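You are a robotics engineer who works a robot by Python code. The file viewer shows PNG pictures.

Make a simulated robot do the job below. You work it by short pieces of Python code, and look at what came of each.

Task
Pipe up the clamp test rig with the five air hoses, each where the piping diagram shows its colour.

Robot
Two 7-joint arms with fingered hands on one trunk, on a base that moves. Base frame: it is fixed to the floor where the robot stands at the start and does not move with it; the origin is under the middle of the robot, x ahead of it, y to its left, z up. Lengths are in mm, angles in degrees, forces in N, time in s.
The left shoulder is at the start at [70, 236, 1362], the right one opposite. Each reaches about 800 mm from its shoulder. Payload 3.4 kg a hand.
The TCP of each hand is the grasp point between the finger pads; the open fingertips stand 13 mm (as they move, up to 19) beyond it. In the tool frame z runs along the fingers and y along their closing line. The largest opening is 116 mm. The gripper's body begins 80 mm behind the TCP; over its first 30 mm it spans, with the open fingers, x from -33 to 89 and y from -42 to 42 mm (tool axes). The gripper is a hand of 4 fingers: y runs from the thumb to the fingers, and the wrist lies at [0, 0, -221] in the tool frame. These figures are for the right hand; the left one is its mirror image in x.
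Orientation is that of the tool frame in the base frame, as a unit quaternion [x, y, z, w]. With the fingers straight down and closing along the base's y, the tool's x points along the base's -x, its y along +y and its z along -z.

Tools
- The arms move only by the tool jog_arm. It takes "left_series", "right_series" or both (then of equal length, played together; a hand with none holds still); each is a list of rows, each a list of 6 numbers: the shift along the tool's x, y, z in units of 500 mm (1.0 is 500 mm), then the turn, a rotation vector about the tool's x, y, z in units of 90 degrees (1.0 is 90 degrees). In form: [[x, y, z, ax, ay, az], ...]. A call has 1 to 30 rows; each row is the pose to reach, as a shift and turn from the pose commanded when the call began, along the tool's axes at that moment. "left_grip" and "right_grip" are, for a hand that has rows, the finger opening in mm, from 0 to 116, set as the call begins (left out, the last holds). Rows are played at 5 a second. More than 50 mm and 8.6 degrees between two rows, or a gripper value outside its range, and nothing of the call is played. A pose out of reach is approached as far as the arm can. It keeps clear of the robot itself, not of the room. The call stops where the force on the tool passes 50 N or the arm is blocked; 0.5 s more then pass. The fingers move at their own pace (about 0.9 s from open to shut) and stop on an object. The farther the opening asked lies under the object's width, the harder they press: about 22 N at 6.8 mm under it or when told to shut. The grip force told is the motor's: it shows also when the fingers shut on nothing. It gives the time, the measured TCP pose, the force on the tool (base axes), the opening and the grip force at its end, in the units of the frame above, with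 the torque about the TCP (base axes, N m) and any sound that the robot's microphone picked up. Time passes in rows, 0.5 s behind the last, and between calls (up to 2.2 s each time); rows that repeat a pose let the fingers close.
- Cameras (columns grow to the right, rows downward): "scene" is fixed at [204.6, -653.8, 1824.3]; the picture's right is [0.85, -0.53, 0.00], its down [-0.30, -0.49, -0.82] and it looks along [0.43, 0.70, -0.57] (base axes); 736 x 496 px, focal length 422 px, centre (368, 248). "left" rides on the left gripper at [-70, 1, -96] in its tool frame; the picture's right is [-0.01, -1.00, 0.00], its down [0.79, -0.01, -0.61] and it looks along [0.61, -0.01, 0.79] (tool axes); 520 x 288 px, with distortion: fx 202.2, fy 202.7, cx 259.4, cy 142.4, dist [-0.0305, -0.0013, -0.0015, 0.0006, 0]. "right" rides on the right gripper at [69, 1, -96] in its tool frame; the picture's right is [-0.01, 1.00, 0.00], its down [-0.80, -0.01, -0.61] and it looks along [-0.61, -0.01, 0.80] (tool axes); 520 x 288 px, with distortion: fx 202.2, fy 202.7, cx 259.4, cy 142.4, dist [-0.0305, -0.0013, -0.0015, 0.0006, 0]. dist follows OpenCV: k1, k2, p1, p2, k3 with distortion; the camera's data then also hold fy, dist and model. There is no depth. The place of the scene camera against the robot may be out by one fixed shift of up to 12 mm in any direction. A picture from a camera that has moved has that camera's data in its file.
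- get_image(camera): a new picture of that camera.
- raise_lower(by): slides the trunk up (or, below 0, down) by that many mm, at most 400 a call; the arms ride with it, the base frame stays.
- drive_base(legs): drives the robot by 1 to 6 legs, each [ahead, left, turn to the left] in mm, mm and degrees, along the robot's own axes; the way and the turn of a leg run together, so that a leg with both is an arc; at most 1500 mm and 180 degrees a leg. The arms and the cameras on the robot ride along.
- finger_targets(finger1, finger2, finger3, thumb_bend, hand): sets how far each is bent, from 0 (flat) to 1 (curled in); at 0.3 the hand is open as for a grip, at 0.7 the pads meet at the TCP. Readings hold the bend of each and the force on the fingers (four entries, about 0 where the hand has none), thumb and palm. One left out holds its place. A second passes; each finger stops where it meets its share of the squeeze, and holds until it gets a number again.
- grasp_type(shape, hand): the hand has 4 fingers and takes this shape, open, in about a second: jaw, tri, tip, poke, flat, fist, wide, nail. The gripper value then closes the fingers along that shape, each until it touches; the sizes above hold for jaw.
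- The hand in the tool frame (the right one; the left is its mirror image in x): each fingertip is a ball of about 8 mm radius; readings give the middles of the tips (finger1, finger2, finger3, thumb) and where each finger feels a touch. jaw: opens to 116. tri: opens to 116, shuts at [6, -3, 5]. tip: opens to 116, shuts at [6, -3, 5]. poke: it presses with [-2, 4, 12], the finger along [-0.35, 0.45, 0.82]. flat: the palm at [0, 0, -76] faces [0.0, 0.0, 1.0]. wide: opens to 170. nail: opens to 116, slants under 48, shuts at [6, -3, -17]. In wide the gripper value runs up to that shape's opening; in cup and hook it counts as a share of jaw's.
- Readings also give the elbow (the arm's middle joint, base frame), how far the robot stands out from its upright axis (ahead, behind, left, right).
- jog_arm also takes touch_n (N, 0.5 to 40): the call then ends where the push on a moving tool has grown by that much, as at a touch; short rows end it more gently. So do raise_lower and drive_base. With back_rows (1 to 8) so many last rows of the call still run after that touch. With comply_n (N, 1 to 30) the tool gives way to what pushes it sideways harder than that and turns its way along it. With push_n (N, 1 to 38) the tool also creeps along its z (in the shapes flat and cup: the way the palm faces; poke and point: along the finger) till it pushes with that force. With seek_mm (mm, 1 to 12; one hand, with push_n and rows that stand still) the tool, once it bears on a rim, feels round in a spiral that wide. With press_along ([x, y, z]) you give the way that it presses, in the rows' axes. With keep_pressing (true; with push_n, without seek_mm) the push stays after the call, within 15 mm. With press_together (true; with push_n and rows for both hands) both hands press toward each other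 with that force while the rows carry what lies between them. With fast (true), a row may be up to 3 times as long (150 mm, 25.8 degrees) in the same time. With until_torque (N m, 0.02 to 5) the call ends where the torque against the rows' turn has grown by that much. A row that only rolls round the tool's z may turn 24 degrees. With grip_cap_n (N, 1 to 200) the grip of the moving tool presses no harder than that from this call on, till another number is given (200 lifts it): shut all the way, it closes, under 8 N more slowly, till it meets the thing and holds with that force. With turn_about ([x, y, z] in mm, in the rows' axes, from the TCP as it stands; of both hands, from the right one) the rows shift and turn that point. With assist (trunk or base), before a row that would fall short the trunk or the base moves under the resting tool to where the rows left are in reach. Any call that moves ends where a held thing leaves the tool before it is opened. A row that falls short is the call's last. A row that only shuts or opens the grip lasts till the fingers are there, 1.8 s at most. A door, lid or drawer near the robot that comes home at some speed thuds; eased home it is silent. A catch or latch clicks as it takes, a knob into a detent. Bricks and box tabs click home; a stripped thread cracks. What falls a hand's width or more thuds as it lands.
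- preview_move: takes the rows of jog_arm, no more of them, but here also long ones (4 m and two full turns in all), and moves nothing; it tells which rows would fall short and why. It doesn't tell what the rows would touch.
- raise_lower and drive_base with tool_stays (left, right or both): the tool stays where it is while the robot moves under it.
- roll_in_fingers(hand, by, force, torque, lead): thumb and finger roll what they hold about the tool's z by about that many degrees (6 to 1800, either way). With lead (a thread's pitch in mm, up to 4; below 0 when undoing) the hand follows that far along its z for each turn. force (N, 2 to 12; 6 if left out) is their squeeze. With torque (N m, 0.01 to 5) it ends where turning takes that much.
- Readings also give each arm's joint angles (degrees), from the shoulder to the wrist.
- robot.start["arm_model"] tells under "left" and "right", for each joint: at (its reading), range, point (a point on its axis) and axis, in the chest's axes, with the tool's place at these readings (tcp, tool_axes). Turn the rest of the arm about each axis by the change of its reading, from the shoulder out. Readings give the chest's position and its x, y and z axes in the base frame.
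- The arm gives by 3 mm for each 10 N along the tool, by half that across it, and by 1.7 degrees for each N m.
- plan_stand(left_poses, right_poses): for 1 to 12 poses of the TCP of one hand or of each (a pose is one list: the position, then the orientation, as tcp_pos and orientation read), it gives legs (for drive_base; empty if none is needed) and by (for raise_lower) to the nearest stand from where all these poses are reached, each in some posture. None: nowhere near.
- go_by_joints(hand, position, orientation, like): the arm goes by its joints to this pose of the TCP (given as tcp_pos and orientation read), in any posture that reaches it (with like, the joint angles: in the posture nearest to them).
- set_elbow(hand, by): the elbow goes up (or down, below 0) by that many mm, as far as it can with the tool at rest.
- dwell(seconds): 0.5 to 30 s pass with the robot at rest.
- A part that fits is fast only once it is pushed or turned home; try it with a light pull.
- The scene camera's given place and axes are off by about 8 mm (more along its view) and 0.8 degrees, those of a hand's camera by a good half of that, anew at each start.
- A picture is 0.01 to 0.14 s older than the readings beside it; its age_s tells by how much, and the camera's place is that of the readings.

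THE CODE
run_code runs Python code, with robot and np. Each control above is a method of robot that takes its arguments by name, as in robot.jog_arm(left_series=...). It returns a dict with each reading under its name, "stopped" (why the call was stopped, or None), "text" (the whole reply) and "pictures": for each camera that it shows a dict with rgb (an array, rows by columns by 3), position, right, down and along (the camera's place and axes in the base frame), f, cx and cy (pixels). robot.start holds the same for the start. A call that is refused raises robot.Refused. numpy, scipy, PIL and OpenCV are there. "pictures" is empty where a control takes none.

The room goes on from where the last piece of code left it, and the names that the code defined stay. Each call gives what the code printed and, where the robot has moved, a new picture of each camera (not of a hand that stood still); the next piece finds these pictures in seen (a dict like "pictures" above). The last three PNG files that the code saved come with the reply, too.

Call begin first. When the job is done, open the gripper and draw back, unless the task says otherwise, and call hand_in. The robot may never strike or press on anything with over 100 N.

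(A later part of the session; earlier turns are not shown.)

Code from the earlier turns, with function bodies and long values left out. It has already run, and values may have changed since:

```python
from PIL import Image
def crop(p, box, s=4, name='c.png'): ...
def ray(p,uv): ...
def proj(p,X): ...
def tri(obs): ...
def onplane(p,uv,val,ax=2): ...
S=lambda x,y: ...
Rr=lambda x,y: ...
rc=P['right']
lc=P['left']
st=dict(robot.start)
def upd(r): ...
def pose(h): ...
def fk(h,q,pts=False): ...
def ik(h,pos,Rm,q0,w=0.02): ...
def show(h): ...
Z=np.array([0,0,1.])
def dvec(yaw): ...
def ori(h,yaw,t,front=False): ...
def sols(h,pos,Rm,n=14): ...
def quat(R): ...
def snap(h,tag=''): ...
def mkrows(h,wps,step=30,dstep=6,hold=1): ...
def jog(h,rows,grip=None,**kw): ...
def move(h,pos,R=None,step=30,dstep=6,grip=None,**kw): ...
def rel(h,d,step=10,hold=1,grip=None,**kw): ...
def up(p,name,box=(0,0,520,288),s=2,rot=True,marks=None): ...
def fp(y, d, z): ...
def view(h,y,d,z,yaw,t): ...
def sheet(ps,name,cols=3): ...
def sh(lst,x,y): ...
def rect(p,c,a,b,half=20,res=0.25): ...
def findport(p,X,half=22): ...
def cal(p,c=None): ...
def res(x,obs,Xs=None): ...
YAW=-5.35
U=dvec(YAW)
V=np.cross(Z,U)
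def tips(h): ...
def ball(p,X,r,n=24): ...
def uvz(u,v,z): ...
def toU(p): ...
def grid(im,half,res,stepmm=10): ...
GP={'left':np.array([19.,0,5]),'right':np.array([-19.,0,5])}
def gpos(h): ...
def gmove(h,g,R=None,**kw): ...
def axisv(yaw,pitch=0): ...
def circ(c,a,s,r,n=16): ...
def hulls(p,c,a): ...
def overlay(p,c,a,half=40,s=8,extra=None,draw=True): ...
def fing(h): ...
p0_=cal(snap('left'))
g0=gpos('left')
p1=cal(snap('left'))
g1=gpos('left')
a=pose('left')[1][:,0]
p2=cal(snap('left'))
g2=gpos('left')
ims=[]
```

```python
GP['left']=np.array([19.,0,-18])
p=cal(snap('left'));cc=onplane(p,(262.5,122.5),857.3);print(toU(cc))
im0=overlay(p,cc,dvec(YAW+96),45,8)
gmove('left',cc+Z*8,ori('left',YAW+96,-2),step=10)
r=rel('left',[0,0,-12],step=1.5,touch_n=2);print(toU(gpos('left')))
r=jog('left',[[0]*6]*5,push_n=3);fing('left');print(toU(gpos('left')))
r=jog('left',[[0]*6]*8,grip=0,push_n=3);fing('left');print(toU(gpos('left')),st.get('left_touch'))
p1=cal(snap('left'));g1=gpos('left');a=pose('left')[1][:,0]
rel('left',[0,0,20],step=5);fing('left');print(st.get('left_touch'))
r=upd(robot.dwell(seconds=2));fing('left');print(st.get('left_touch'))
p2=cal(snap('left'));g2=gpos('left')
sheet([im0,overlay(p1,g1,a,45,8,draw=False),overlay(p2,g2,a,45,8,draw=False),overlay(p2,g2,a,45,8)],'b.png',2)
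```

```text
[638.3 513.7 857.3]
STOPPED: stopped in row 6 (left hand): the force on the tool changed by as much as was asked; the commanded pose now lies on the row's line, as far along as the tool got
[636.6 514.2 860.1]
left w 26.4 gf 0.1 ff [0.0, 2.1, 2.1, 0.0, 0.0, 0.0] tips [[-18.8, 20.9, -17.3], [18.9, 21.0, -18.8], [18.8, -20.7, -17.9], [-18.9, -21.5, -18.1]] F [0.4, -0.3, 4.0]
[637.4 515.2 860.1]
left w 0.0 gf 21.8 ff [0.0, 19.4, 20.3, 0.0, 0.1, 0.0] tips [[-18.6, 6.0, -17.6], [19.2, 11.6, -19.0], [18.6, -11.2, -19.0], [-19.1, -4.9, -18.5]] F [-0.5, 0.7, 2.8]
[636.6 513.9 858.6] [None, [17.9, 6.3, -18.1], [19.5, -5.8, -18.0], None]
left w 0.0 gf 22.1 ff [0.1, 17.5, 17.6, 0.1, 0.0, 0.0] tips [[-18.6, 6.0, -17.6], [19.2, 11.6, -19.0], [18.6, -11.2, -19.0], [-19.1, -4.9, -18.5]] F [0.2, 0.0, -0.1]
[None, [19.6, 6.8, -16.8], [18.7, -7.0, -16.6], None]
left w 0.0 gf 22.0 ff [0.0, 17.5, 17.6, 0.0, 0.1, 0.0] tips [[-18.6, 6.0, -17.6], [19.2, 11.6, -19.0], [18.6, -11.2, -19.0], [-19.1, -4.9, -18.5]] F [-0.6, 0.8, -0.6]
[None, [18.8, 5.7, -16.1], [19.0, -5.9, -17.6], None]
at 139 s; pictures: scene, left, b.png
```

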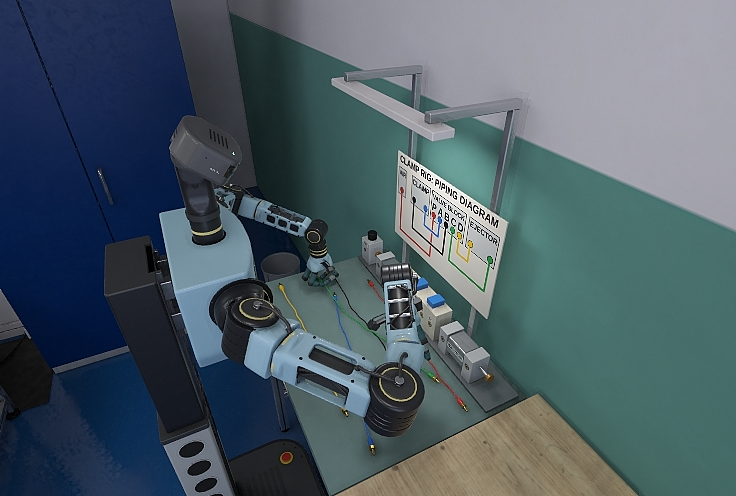

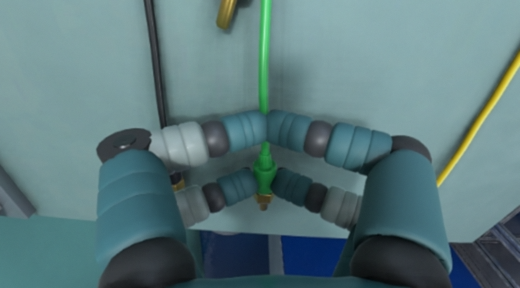

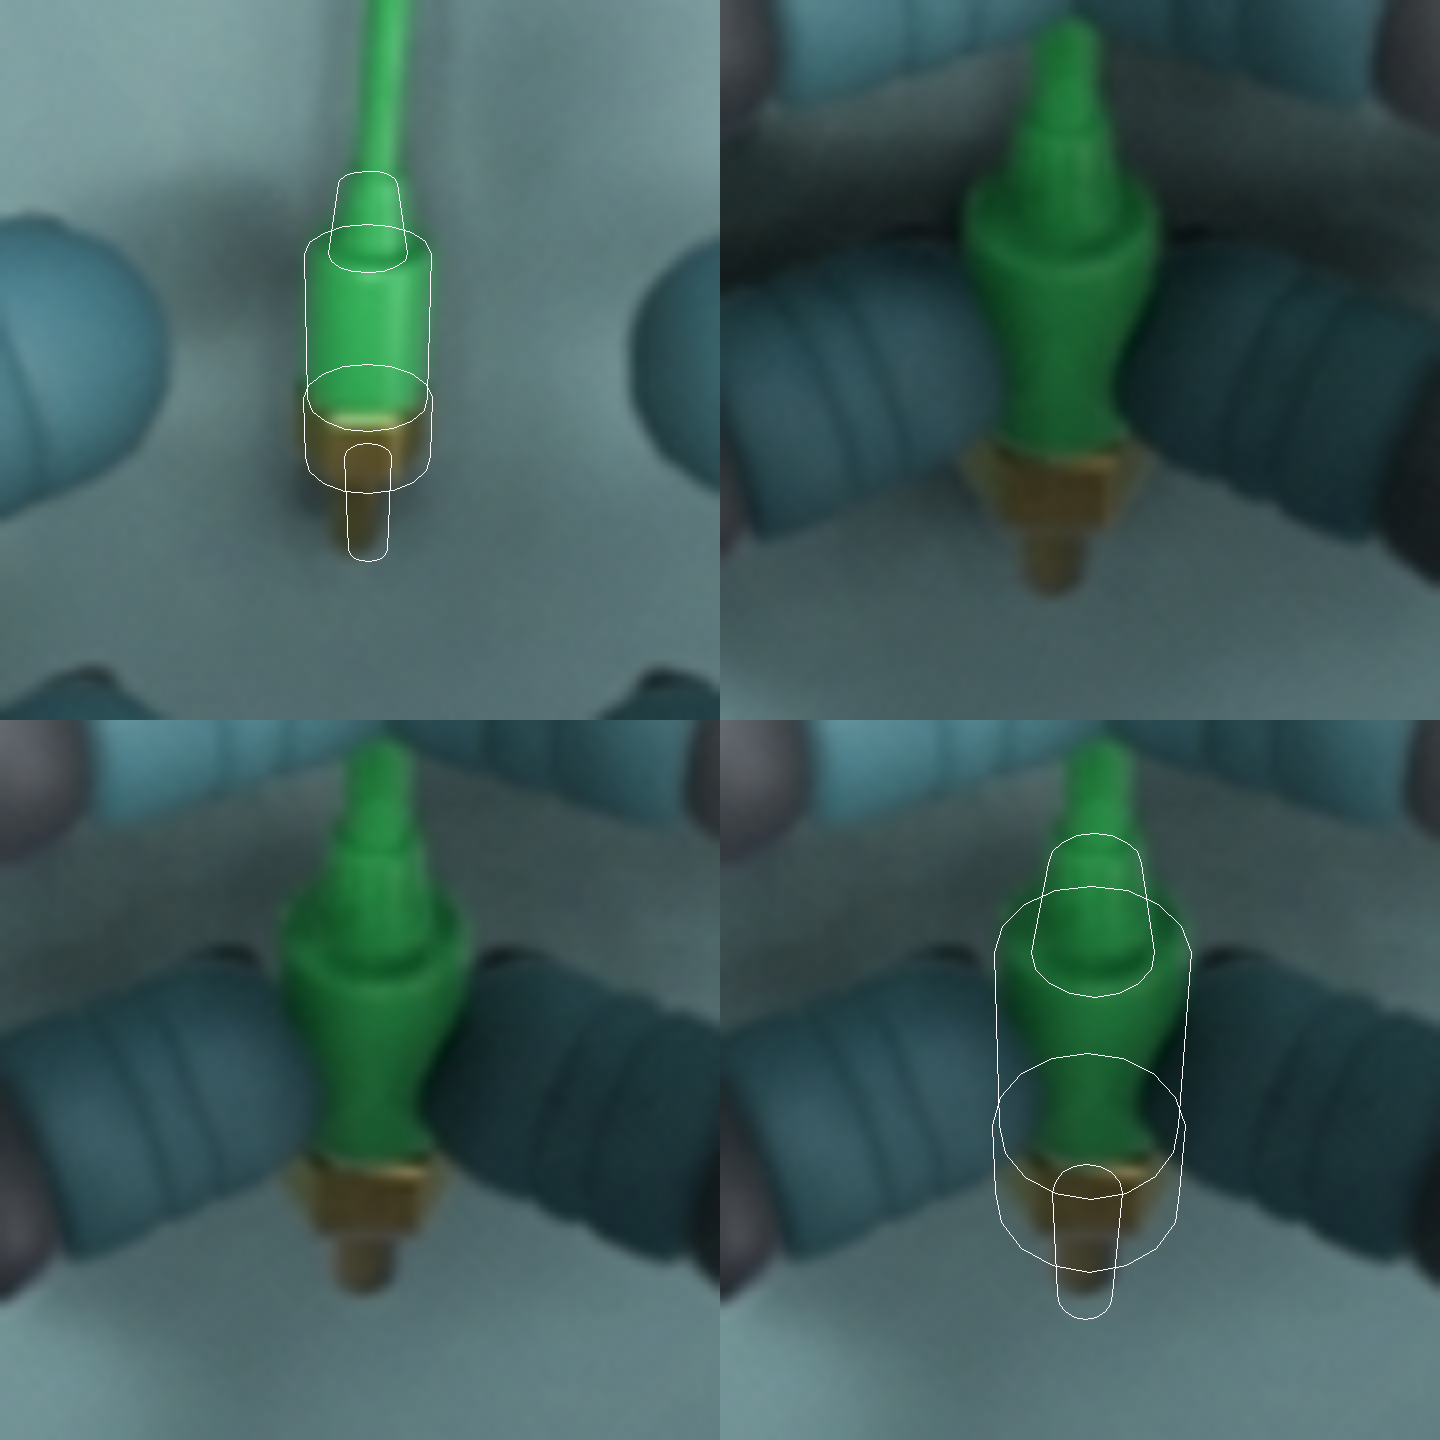

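```python
rel('left',[0,0,-14],step=5)
r=rel('left',[0,0,-10],step=1.5,touch_n=2);print(toU(gpos('left')))
jog('left',[[0]*6]*4,grip=28)
rel('left',[0,0,70],step=15)
upd(robot.grasp_type(shape='jaw',hand='left'));GP['left']=np.array([19.,0,5])
gmove('left',uvz(790,420,925),ori('left',YAW,0),grip=50);show('left')
p=cal(snap('left'))
sheet([grid(rect(p,uvz(800,420,857.3),-V,-U,60,0.2),60,0.2),grid(rect(p,uvz(800,420,850.3),-V,-U,60,0.2),60,0.2)],'a.png',2)
print('vise',tri([(rc,(165,8)),(lc,(461,39))]),tri([(rc,(112,8)),(lc,(503,48))]))
```

```text
STOPPED: stopped in row 6 (left hand): the force on the tool changed by as much as was asked; the commanded pose now lies on the row's line, as far along as the tool got
[638.3 513.6 859.6]
left p [807.2 346.  931.2] z [-0.002, -0.004, -1.0] x [0.996, -0.088, -0.002] F [-0.6, 0.0, 0.3] w 49.9 gf 0.1 q [62.0, 42.0, -70.0, 82.0, 70.0, -88.0, -54.0] elb [556.0, 525.0, 1178.0] stop None
vise (array([ 301.3, -299.5, 1029.4]), array([2.1, 2.1])) (array([ 292. , -417.6, 1052.8]), array([6.2, 6.2]))
at 149 s; pictures: scene, left, a.png
```

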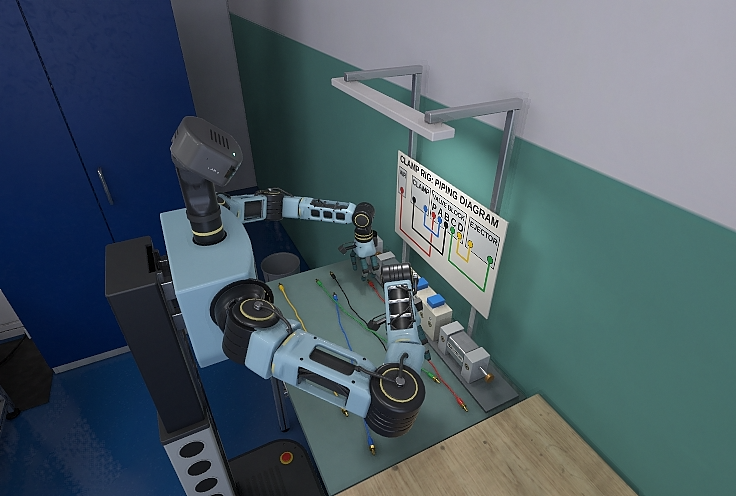

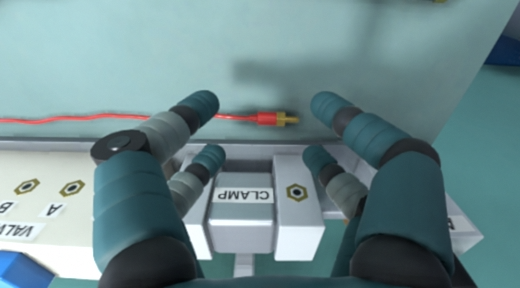

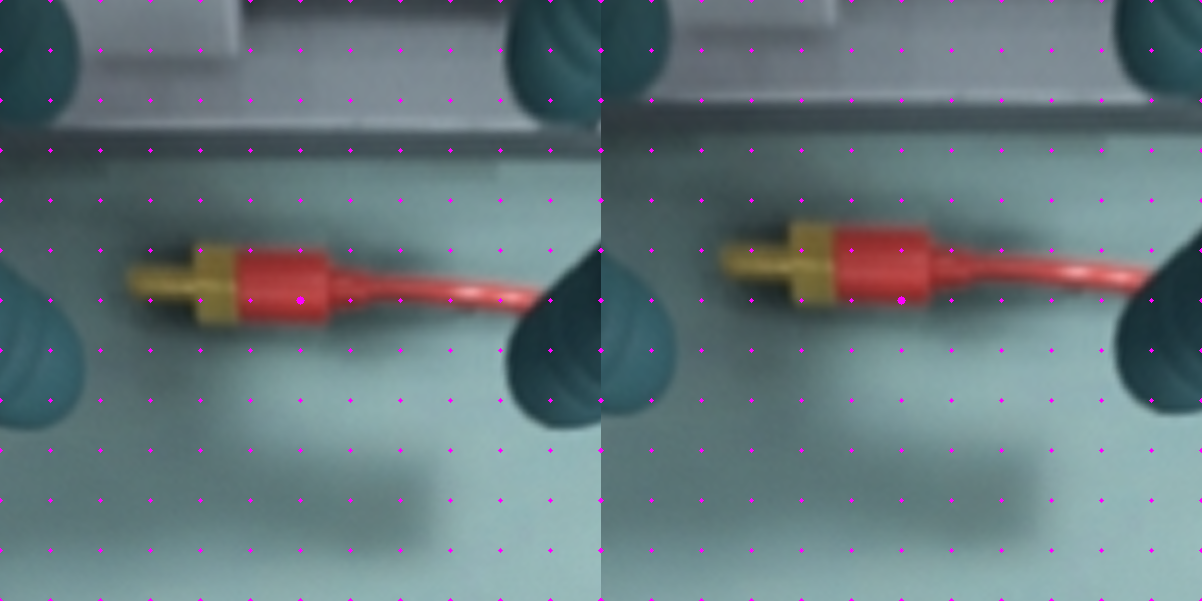

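```python
R_=ori('left',YAW,2)
gmove('left',uvz(818,421,900),R_,grip=4,step=10)
r=gmove('left',uvz(820.5,421,862),R_,step=4,touch_n=3);print(toU(gpos('left')))
im1=snap('left')
if not r['stopped']:
    r=gmove('left',uvz(768,421,861.5),R_,step=3,touch_n=4);print(toU(gpos('left')))
im2=snap('left')
rel('left',U*4+Z*70,step=12)
p=cal(snap('left'));sheet([im1,im2],'a.png',2)
```

```text
[821.5 420.8 864.1]
[768.3 420.5 862. ]
at 160 s; pictures: scene, left, a.png
```

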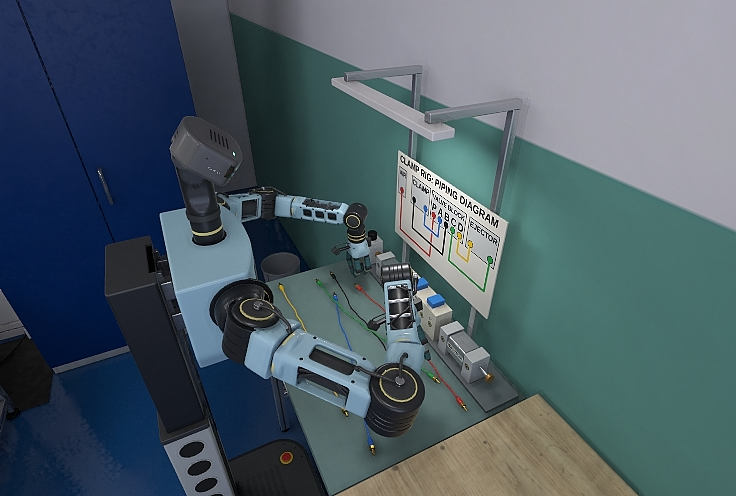

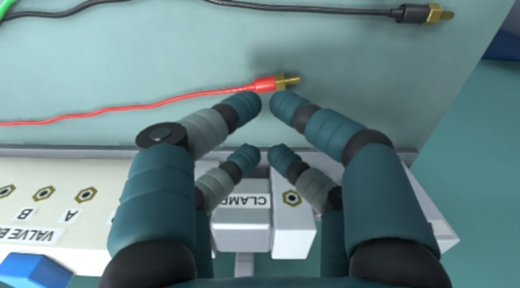

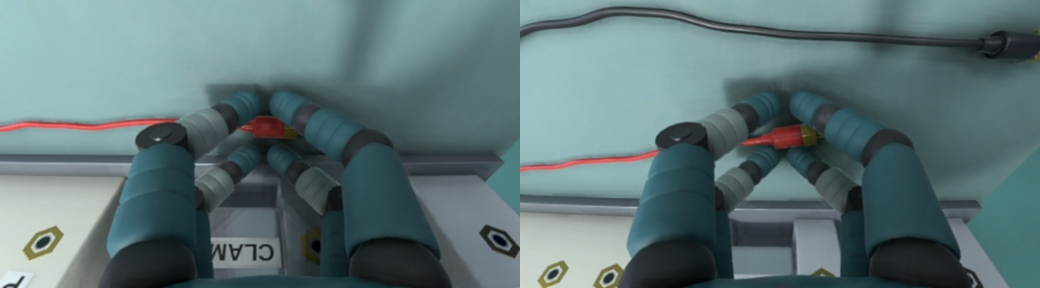

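```python
move('left',uvz(690,500,1020),ori('left',YAW,10))
upd(robot.grasp_type(shape='jaw',hand='right'))
gmove('right',uvz(785,-120,925),ori('right',YAW,2),grip=50);show('right')
p=cal(snap('right'))
sheet([grid(rect(p,uvz(790,-120,857.3),-V,-U,100,0.3),100,0.3),grid(rect(p,uvz(790,-120,850.3),-V,-U,100,0.3),100,0.3)],'a.png',2)
```

```text
right p [ 751.  -191.6  929. ] z [0.034, -0.006, -0.999] x [-0.995, 0.09, -0.034] F [0.4, 0.2, 0.1] w 49.4 gf 0.0 q [65.0, 53.0, -77.0, 86.0, 75.0, -80.0, -57.0] elb [462.0, -303.0, 1202.0] stop None
at 164 s; pictures: scene, right, left, a.png
```

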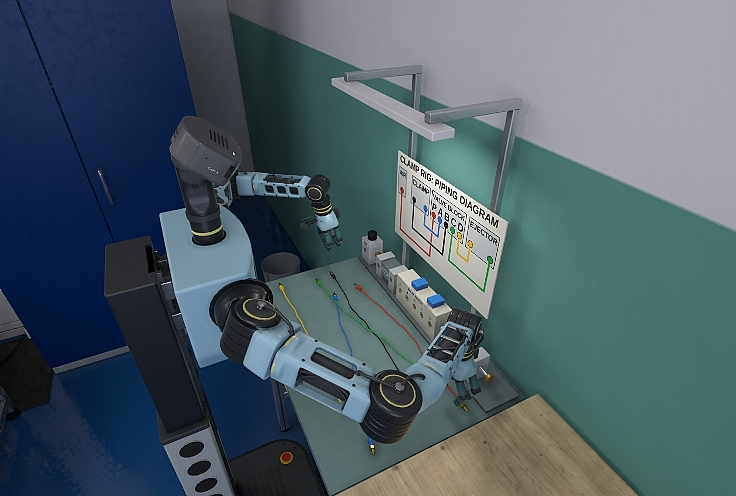

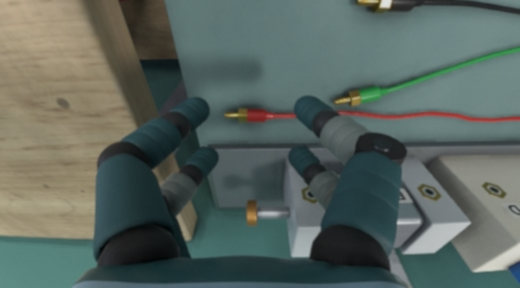

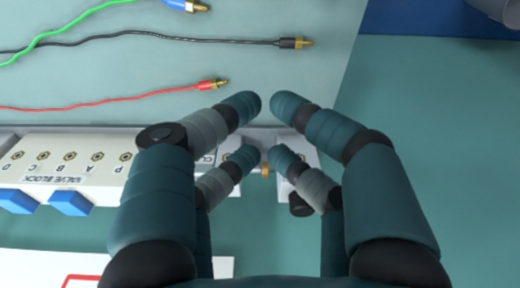

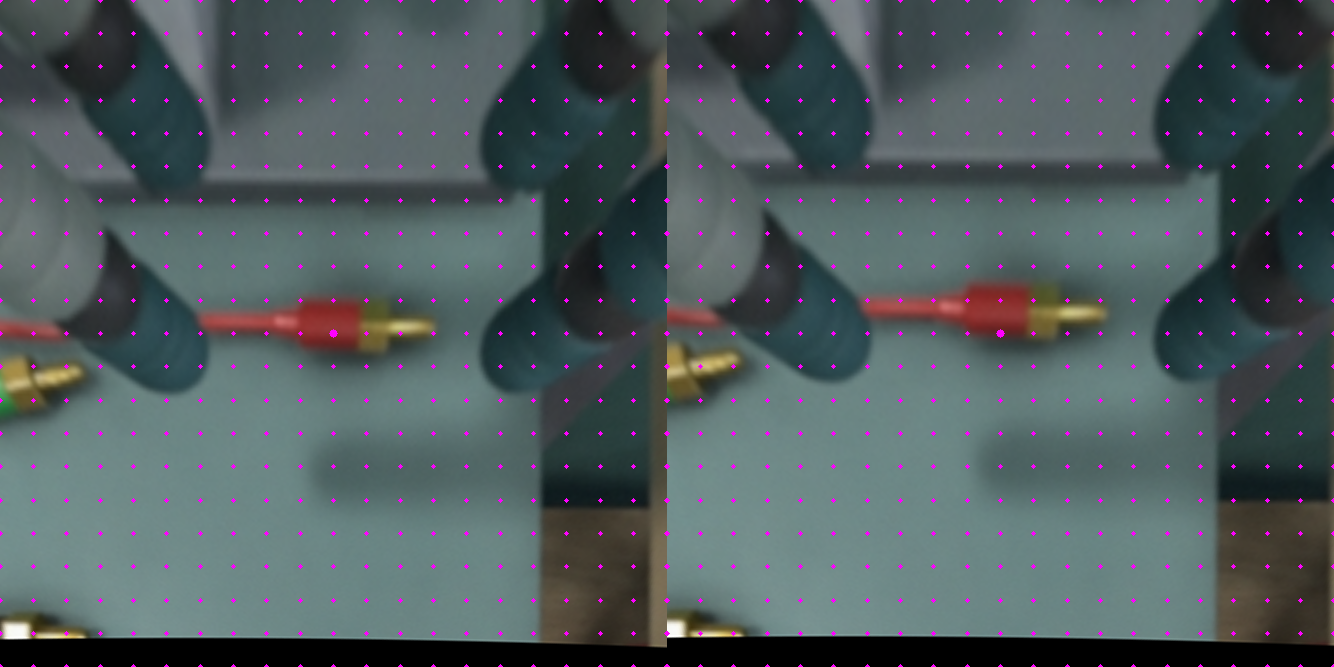

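```python
R_=ori('right',YAW,2)
gmove('right',uvz(812,-120,900),R_,grip=4,step=10)
r=gmove('right',uvz(812,-120,861.5),R_,step=4,touch_n=3);print(toU(gpos('right')))
if not r['stopped']:
    r=gmove('right',uvz(770,-119,861.5),R_,step=3,touch_n=4);print(toU(gpos('right')))
rel('right',U*4+Z*60,step=12)
jog('right',[[0]*6]*3,grip=90)
p=cal(snap('right'))
sheet([grid(rect(p,uvz(760,-100,857.3),-V,-U,100,0.25),100,0.25)],'a.png',1)
```

```text
[ 812.  -120.5  863. ]
[ 771.4 -118.6  860.7]
at 175 s; pictures: scene, right, a.png
```

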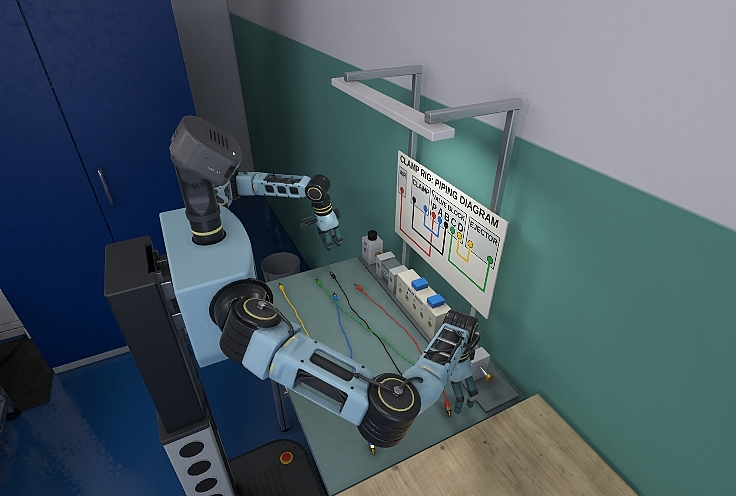

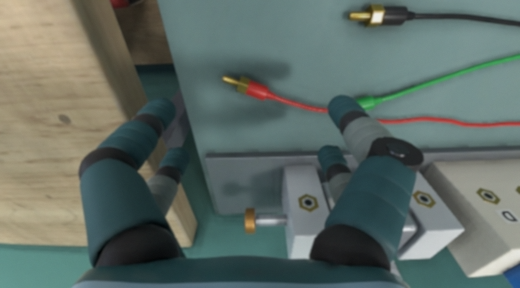

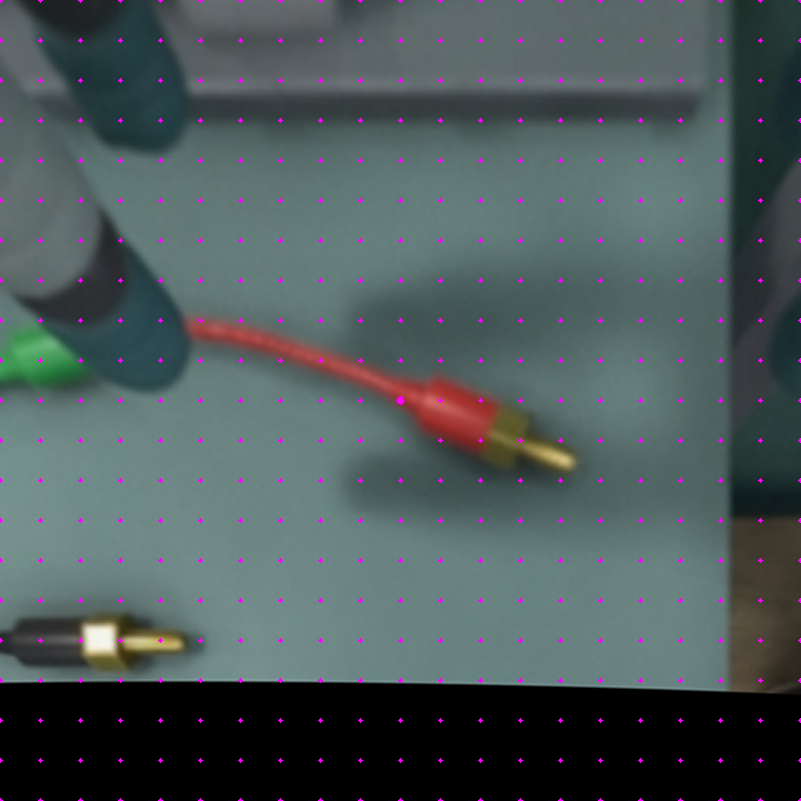

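```python
ZP=857.3
def nail(h):
    if st[h+'_shape']!='nail': upd(robot.grasp_type(shape='nail',hand=h))
    GP[h]=np.array([19. if h=='left' else -19.,0,-18]);jog(h,[[0]*6]*3,grip=26)
def look(h,c,yaw,name='a.png'):
    p=cal(snap(h));sheet([overlay(p,c,dvec(yaw),45,8,draw=False),overlay(p,c,dvec(yaw),45,8)],name,2);return p
move('right',uvz(720,-80,990),ori('right',YAW-40,0));nail('right')
c=uvz(756,-114.5,ZP);yw=-117.2
gmove('right',c+Z*90,ori('right',yw,-2));show('right')
gmove('right',c+Z*25,ori('right',yw,-2),step=10,touch_n=5);show('right')
p=look('right',c,yw)
```

```text
right p [ 750.8 -166.3  931. ] z [0.011, 0.028, -1.0] x [0.456, 0.889, 0.03] F [-0.7, 0.1, 0.3] w 25.7 gf 0.1 q [61.0, 50.0, -71.0, 86.0, 73.0, -84.0, 56.0] elb [469.0, -297.0, 1190.0] stop None
right p [ 751.8 -165.9  864.5] z [0.017, 0.034, -0.999] x [0.456, 0.889, 0.038] F [-0.8, 0.6, -1.0] w 25.7 gf 0.1 q [57.0, 46.0, -74.0, 78.0, 71.0, -75.0, 53.0] elb [471.0, -281.0, 1165.0] stop None
at 186 s; pictures: scene, right, a.png
```

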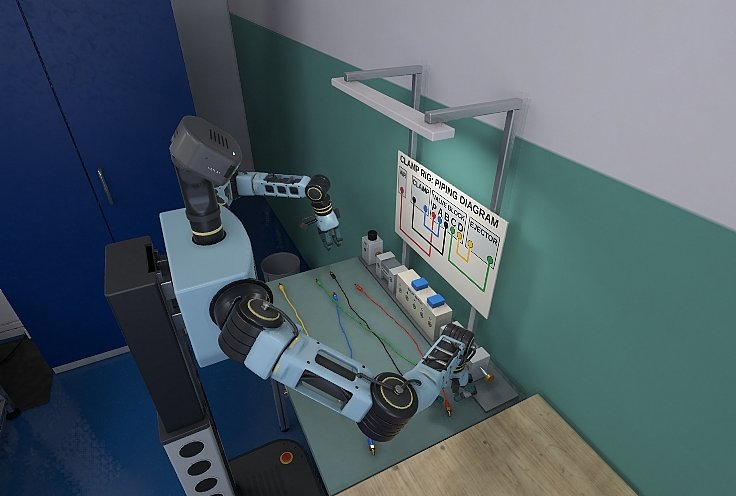

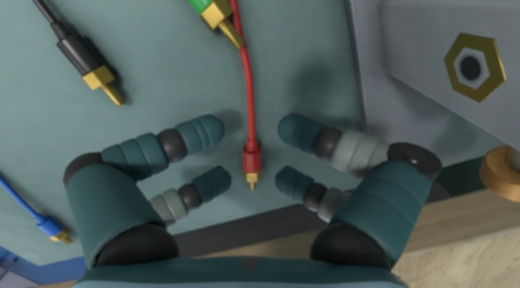

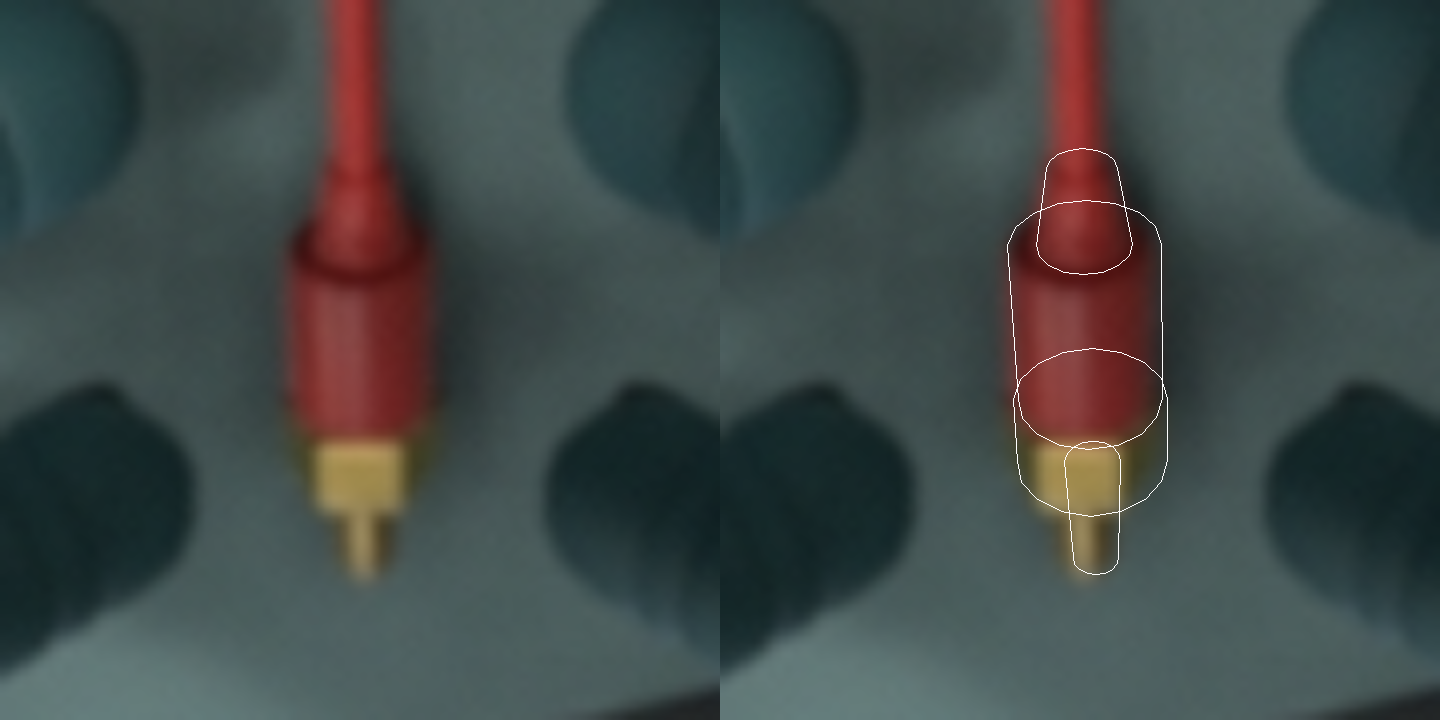

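```python
def fwd(h): return pose(h)[1][:,0]*(1 if h=='left' else -1)
def grab(h,c,yw,back=2.5,t=0,lift=25,name='a.png'):
    g=c-dvec(yw)*back
    r=gmove(h,g+Z*7,ori(h,yw,t),step=6,touch_n=4)
    if r['stopped']: print('early touch',toU(gpos(h)));return
    r=rel(h,[0,0,-11],step=1.5,touch_n=2);print('touch',toU(gpos(h)),'want',toU(g))
    if gpos(h)[2]>861.5: print('too high');return
    jog(h,[[0]*6]*4,push_n=3)
    jog(h,[[0]*6]*8,grip=0,push_n=3);fing(h)
    rel(h,[0,0,lift],step=5);fing(h);print(st.get(h+'_touch'))
    p=cal(snap(h));g=gpos(h)-Z*2.5+fwd(h)*back
    sheet([overlay(p,g,fwd(h),45,8,draw=False),overlay(p,g,fwd(h),45,8)],name,2)
c=c-pose('right')[1][:,1]*0.7
grab('right',c,yw)
```

```text
STOPPED: stopped in row 5 (right hand): the force on the tool changed by as much as was asked; the commanded pose now lies on the row's line, as far along as the tool got
touch [ 754.8 -113.2  860.2] want [ 756.3 -111.9  857.3]
right w 0.0 gf 21.8 ff [0.0, 19.2, 18.9, 0.0, 0.0, 0.0] tips [[19.0, 7.4, -18.1], [-18.7, 11.5, -18.2], [-18.5, -11.1, -18.8], [19.2, -4.6, -19.0]] F [-0.1, 0.2, 0.8]
right w 0.0 gf 22.2 ff [0.0, 17.9, 18.0, 0.0, 0.1, 0.1] tips [[19.0, 7.4, -18.1], [-18.7, 10.2, -18.0], [-18.5, -11.1, -18.8], [19.2, -4.6, -19.0]] F [-0.7, -0.8, 0.9]
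[None, [-18.1, 6.2, -17.0], [-18.7, -6.9, -16.5], None]
at 194 s; pictures: scene, right, a.png
```

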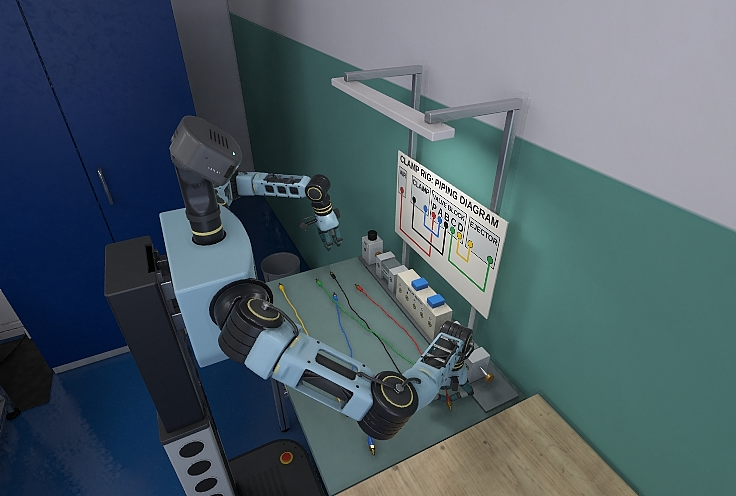

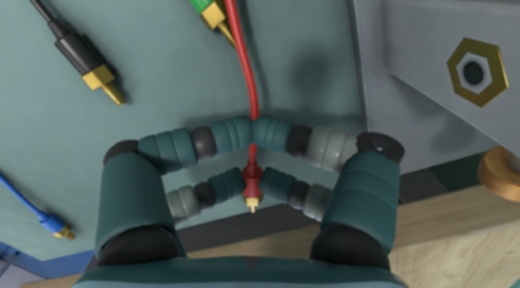

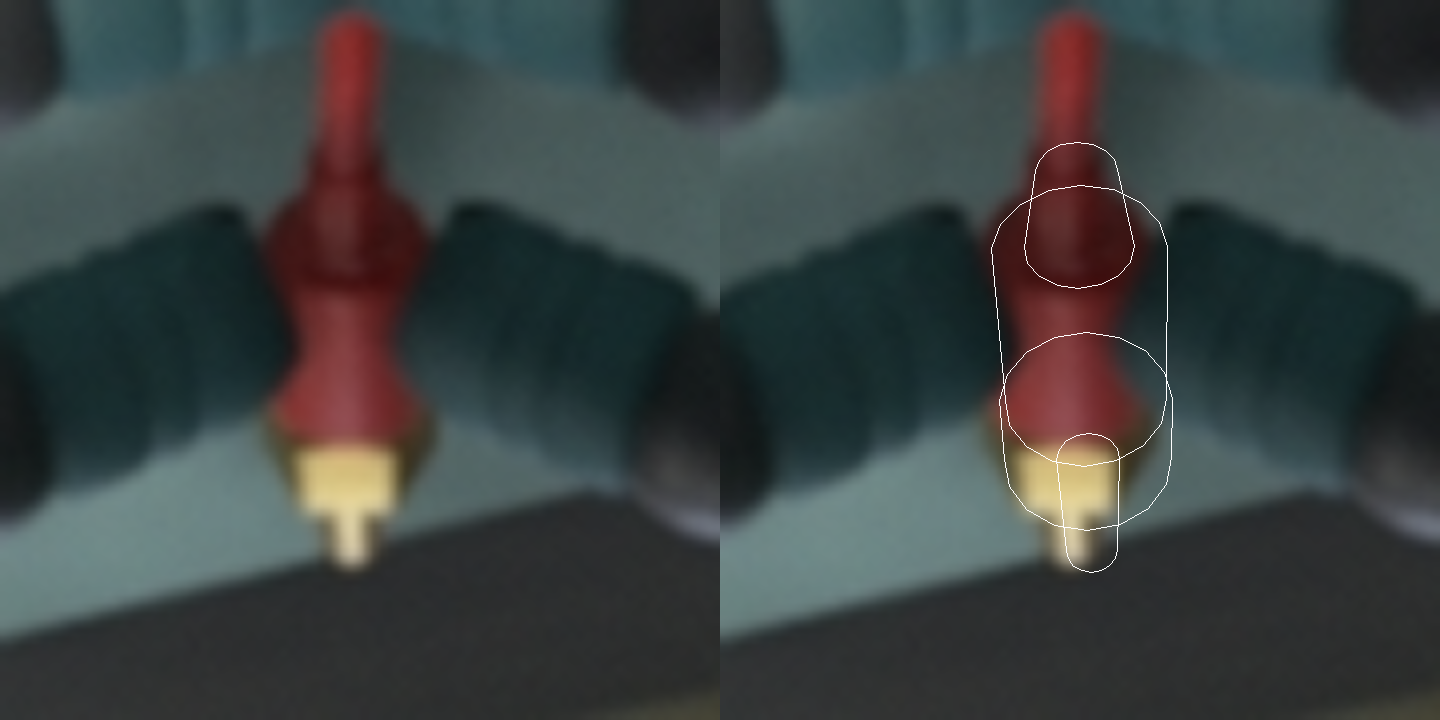

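```python
def hover(h,c,yw,hi=90,lo=25):
    gmove(h,c+Z*hi,ori(h,yw,0));gmove(h,c+Z*lo,ori(h,yw,0),step=10,touch_n=5);show(h)
    return look(h,c,yw)
move('left',uvz(660,480,1000),ori('left',YAW+50,0));nail('left')
c=uvz(638,514,ZP);yw=YAW+97
p=hover('left',c,yw)
```

```text
left p [685.5 434.6 862.6] z [0.006, 0.003, -1.0] x [-0.028, 1.0, 0.003] F [-0.9, 0.7, -0.8] w 25.9 gf 0.0 q [40.0, 68.0, -67.0, 108.0, 65.0, -73.0, 46.0] elb [460.0, 620.0, 1183.0] stop None
at 205 s; pictures: scene, left, a.png
```

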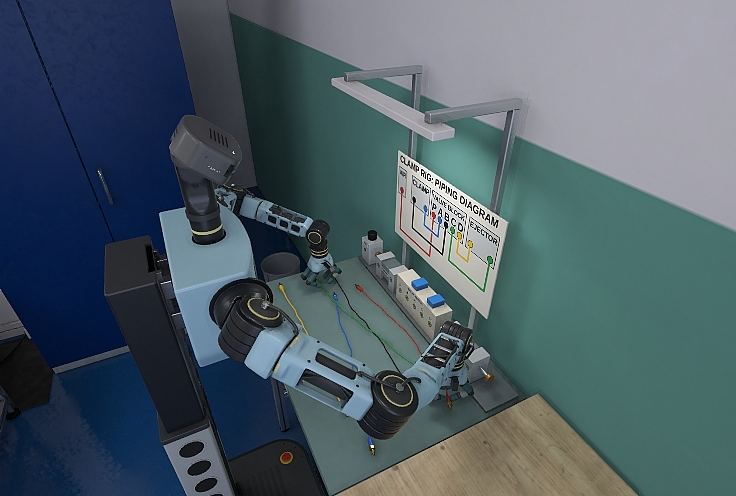

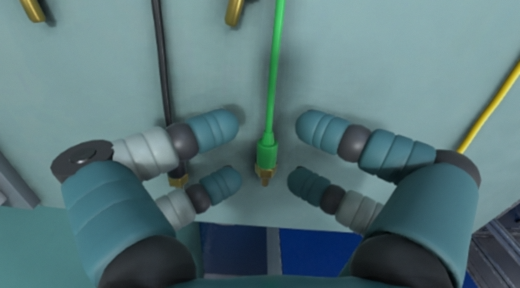

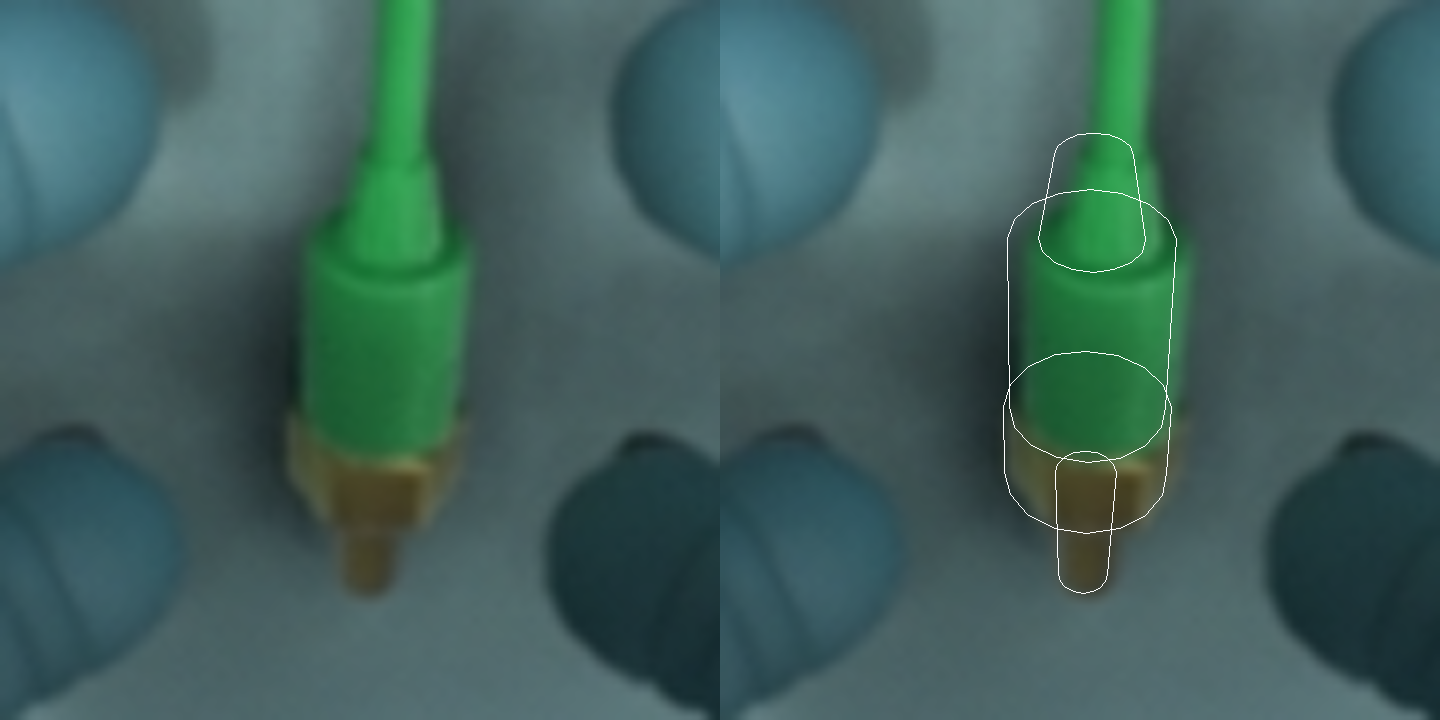

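```python
def putdown(h,c,yw):
    gmove(h,c+Z*25,ori(h,yw,0),step=12,dstep=4)
    gmove(h,c+Z*9,ori(h,yw,0),step=6,touch_n=4)
    r=rel(h,[0,0,-12],step=1.5,touch_n=2);print('down',toU(gpos(h)))
    jog(h,[[0]*6]*4,grip=26);rel(h,[0,0,70],step=15)
grab('left',c-U*1,yw-2,back=1,name='c.png')
putdown('left',uvz(562,500,ZP),YAW+100)
p=cal(snap('left'));up(p,'b.png')
c=uvz(757,424,ZP);yw=YAW+102
p=hover('left',c,yw)
```

```text
STOPPED: stopped in row 6 (left hand): the force on the tool changed by as much as was asked; the commanded pose now lies on the row's line, as far along as the tool got
touch [635.8 513.6 859.5] want [637.1 513.  857.3]
left w 0.0 gf 5.3 ff [0.0, 9.7, 9.5, 0.0, 0.0, 0.0] tips [[-18.7, 6.7, -17.5], [19.2, 11.1, -17.4], [19.2, -10.5, -19.4], [-19.6, -5.4, -18.5]] F [-1.2, 0.4, 3.9]
left w 0.0 gf 4.8 ff [0.0, 3.9, 3.8, 0.0, 0.0, 0.0] tips [[-18.7, 6.7, -17.5], [19.2, 11.5, -18.1], [19.0, -11.9, -17.9], [-18.8, -6.2, -16.5]] F [0.1, -0.1, -0.2]
[None, [18.6, 6.6, -15.3], [19.0, -5.1, -15.1], None]
STOPPED: stopped in row 6 (left hand): the force on the tool changed by as much as was asked; the commanded pose now lies on the row's line, as far along as the tool got
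down [562.3 498.8 862.1]
left p [796.4 333.4 865.2] z [0.0, -0.003, -1.0] x [-0.121, 0.993, -0.003] F [0.4, -0.1, 0.3] w 26.3 gf 0.0 q [51.0, 37.0, -65.0, 78.0, 61.0, -83.0, 48.0] elb [551.0, 510.0, 1140.0] stop None
at 226 s; pictures: scene, left, c.png, b.png, a.png
```

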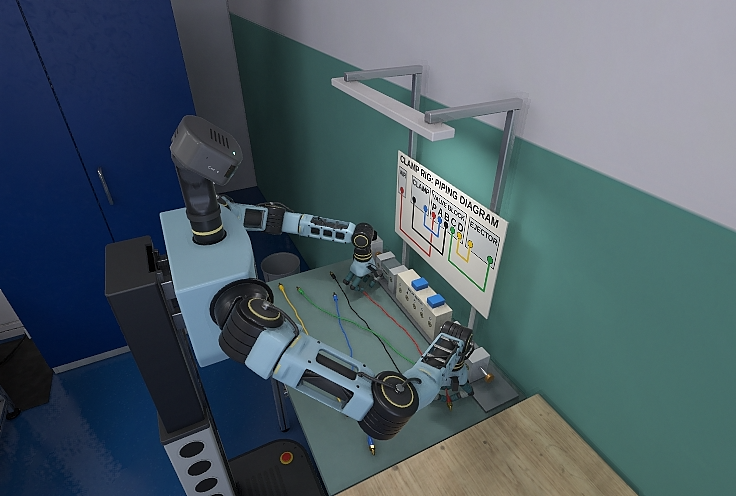

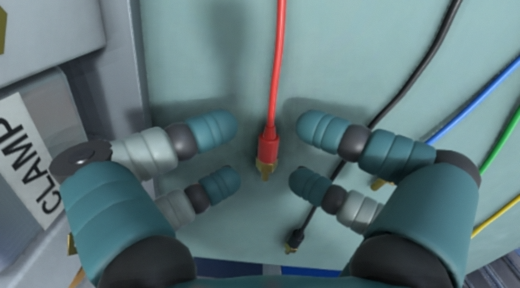

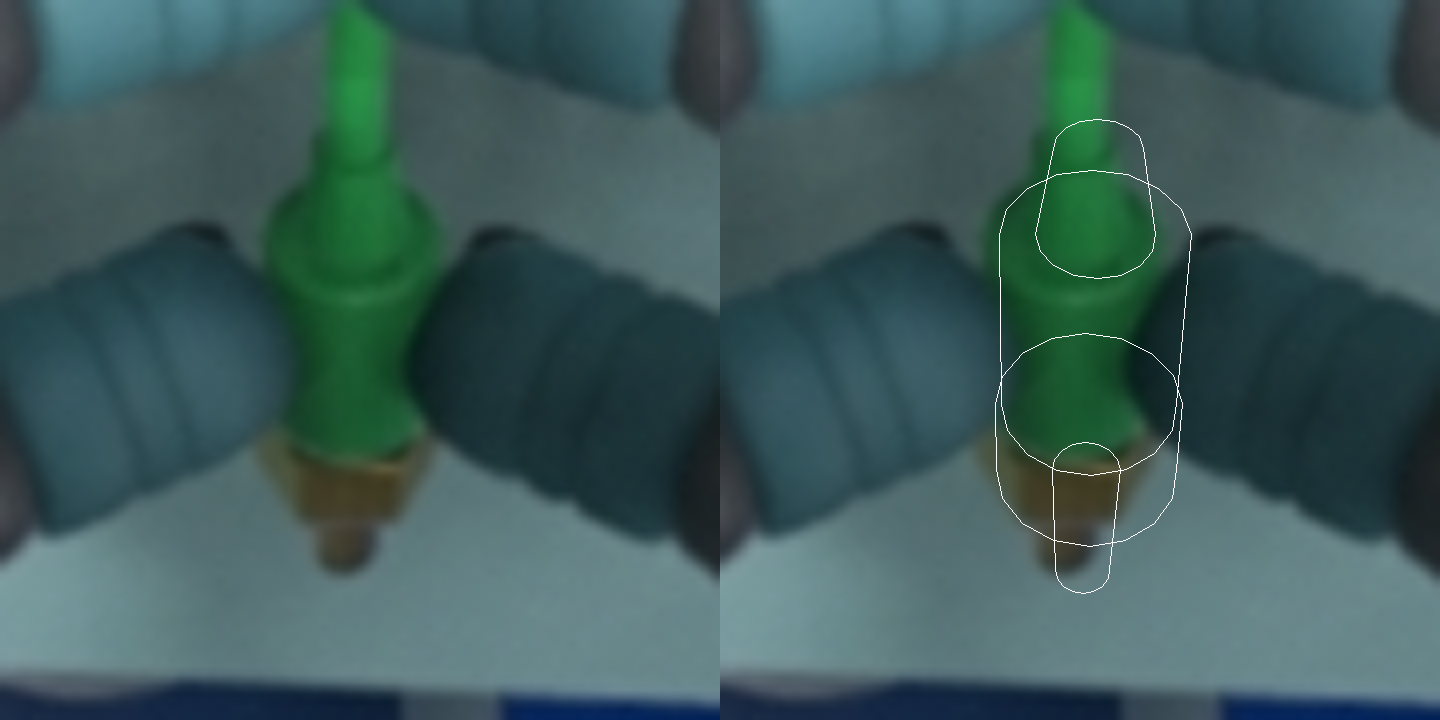

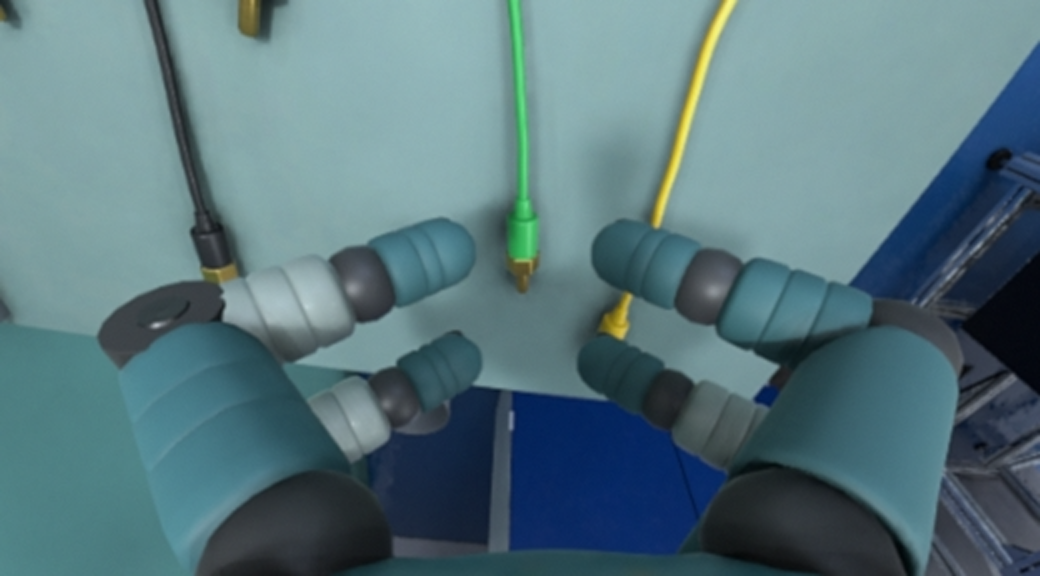

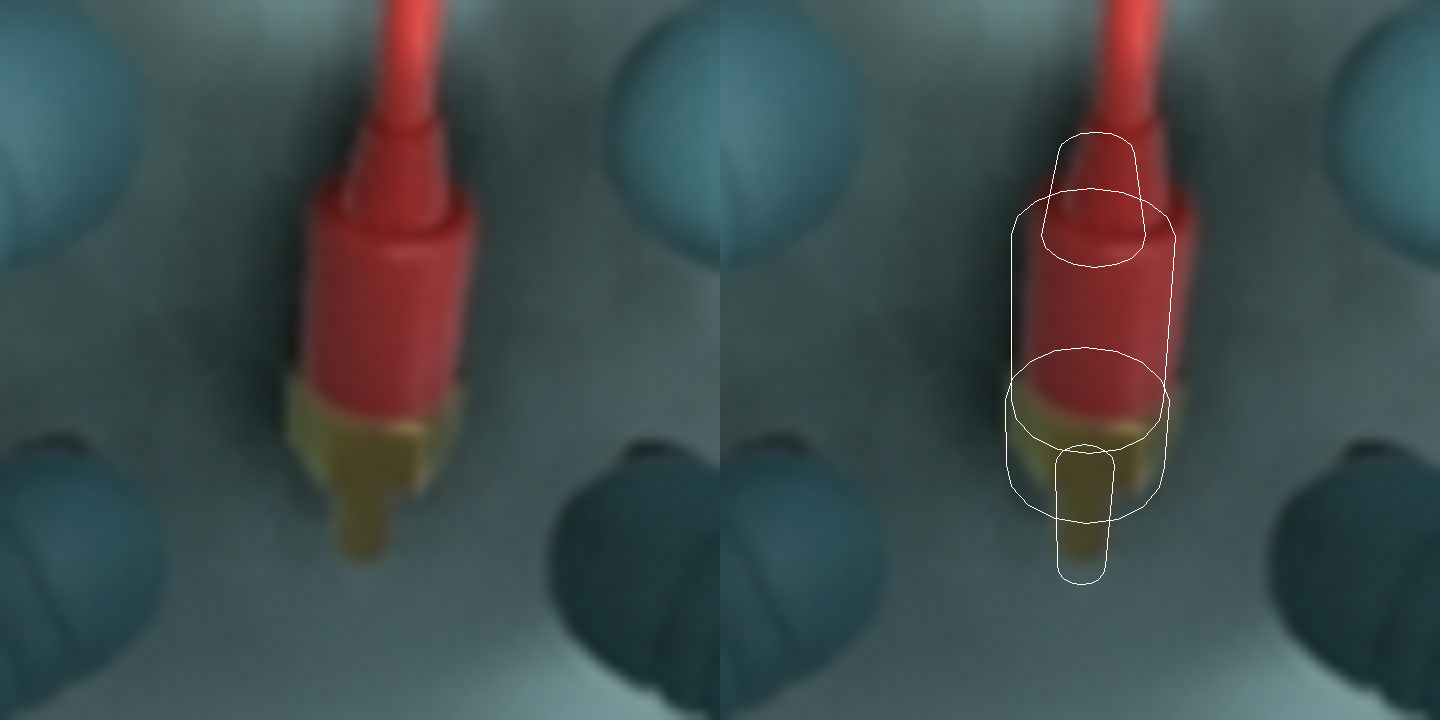

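```python
def grab(h,c,yw,back=2.5,t=-2.5,lift=25,name='a.png',push=4):
    g=c-dvec(yw)*back
    r=gmove(h,g+Z*7,ori(h,yw,t),step=6,touch_n=4)
    if r['stopped']: print('early touch',toU(gpos(h)));return
    r=rel(h,[0,0,-11],step=1.5,touch_n=2);print('touch',toU(gpos(h)),'want',toU(g))
    if gpos(h)[2]>861.5: print('too high');return
    jog(h,[[0]*6]*5,push_n=push)
    jog(h,[[0]*6]*8,grip=0,push_n=push);fing(h)
    rel(h,[0,0,lift],step=5);fing(h);print(st.get(h+'_touch'))
    p=cal(snap(h));g=gpos(h)-Z*2.5+dvec(yw)*back
    sheet([overlay(p,g,dvec(yw),45,8,draw=False),overlay(p,g,dvec(yw),45,8)],name,2)
def adj(h,c,yw,along=0,right=0,dyaw=0):
    # right: toward picture right
    y=pose(h)[1][:,1]*(1 if h=='right' else -1);y[2]=0
    return c+dvec(yw)*along+y*right,yw+dyaw
c,yw=adj('left',c,yw,-3.0,1.2,-3)
Image.fromarray(overlay(p,c,dvec(yw),45,8)).save('b.png')
grab('left',c,yw)
```

```text
STOPPED: stopped in row 6 (left hand): the force on the tool changed by as much as was asked; the commanded pose now lies on the row's line, as far along as the tool got
touch [757.2 416.9 859.8] want [756.8 418.3 857.3]
left w 0.0 gf 22.0 ff [0.2, 19.8, 19.2, 0.0, 0.0, 0.1] tips [[-19.2, 6.5, -17.4], [19.6, 10.8, -19.2], [18.6, -11.0, -18.9], [-19.3, -4.8, -18.7]] F [0.0, 0.5, 4.6]
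left w 0.0 gf 22.4 ff [0.0, 17.2, 17.0, 0.0, 0.0, 0.0] tips [[-19.2, 6.5, -17.4], [19.6, 10.8, -19.2], [18.6, -11.0, -18.9], [-19.3, -4.8, -18.7]] F [0.8, 0.6, -0.5]
[None, [19.2, 6.3, -18.4], [18.9, -5.9, -18.3], None]
at 235 s; pictures: scene, left, b.png, a.png
```

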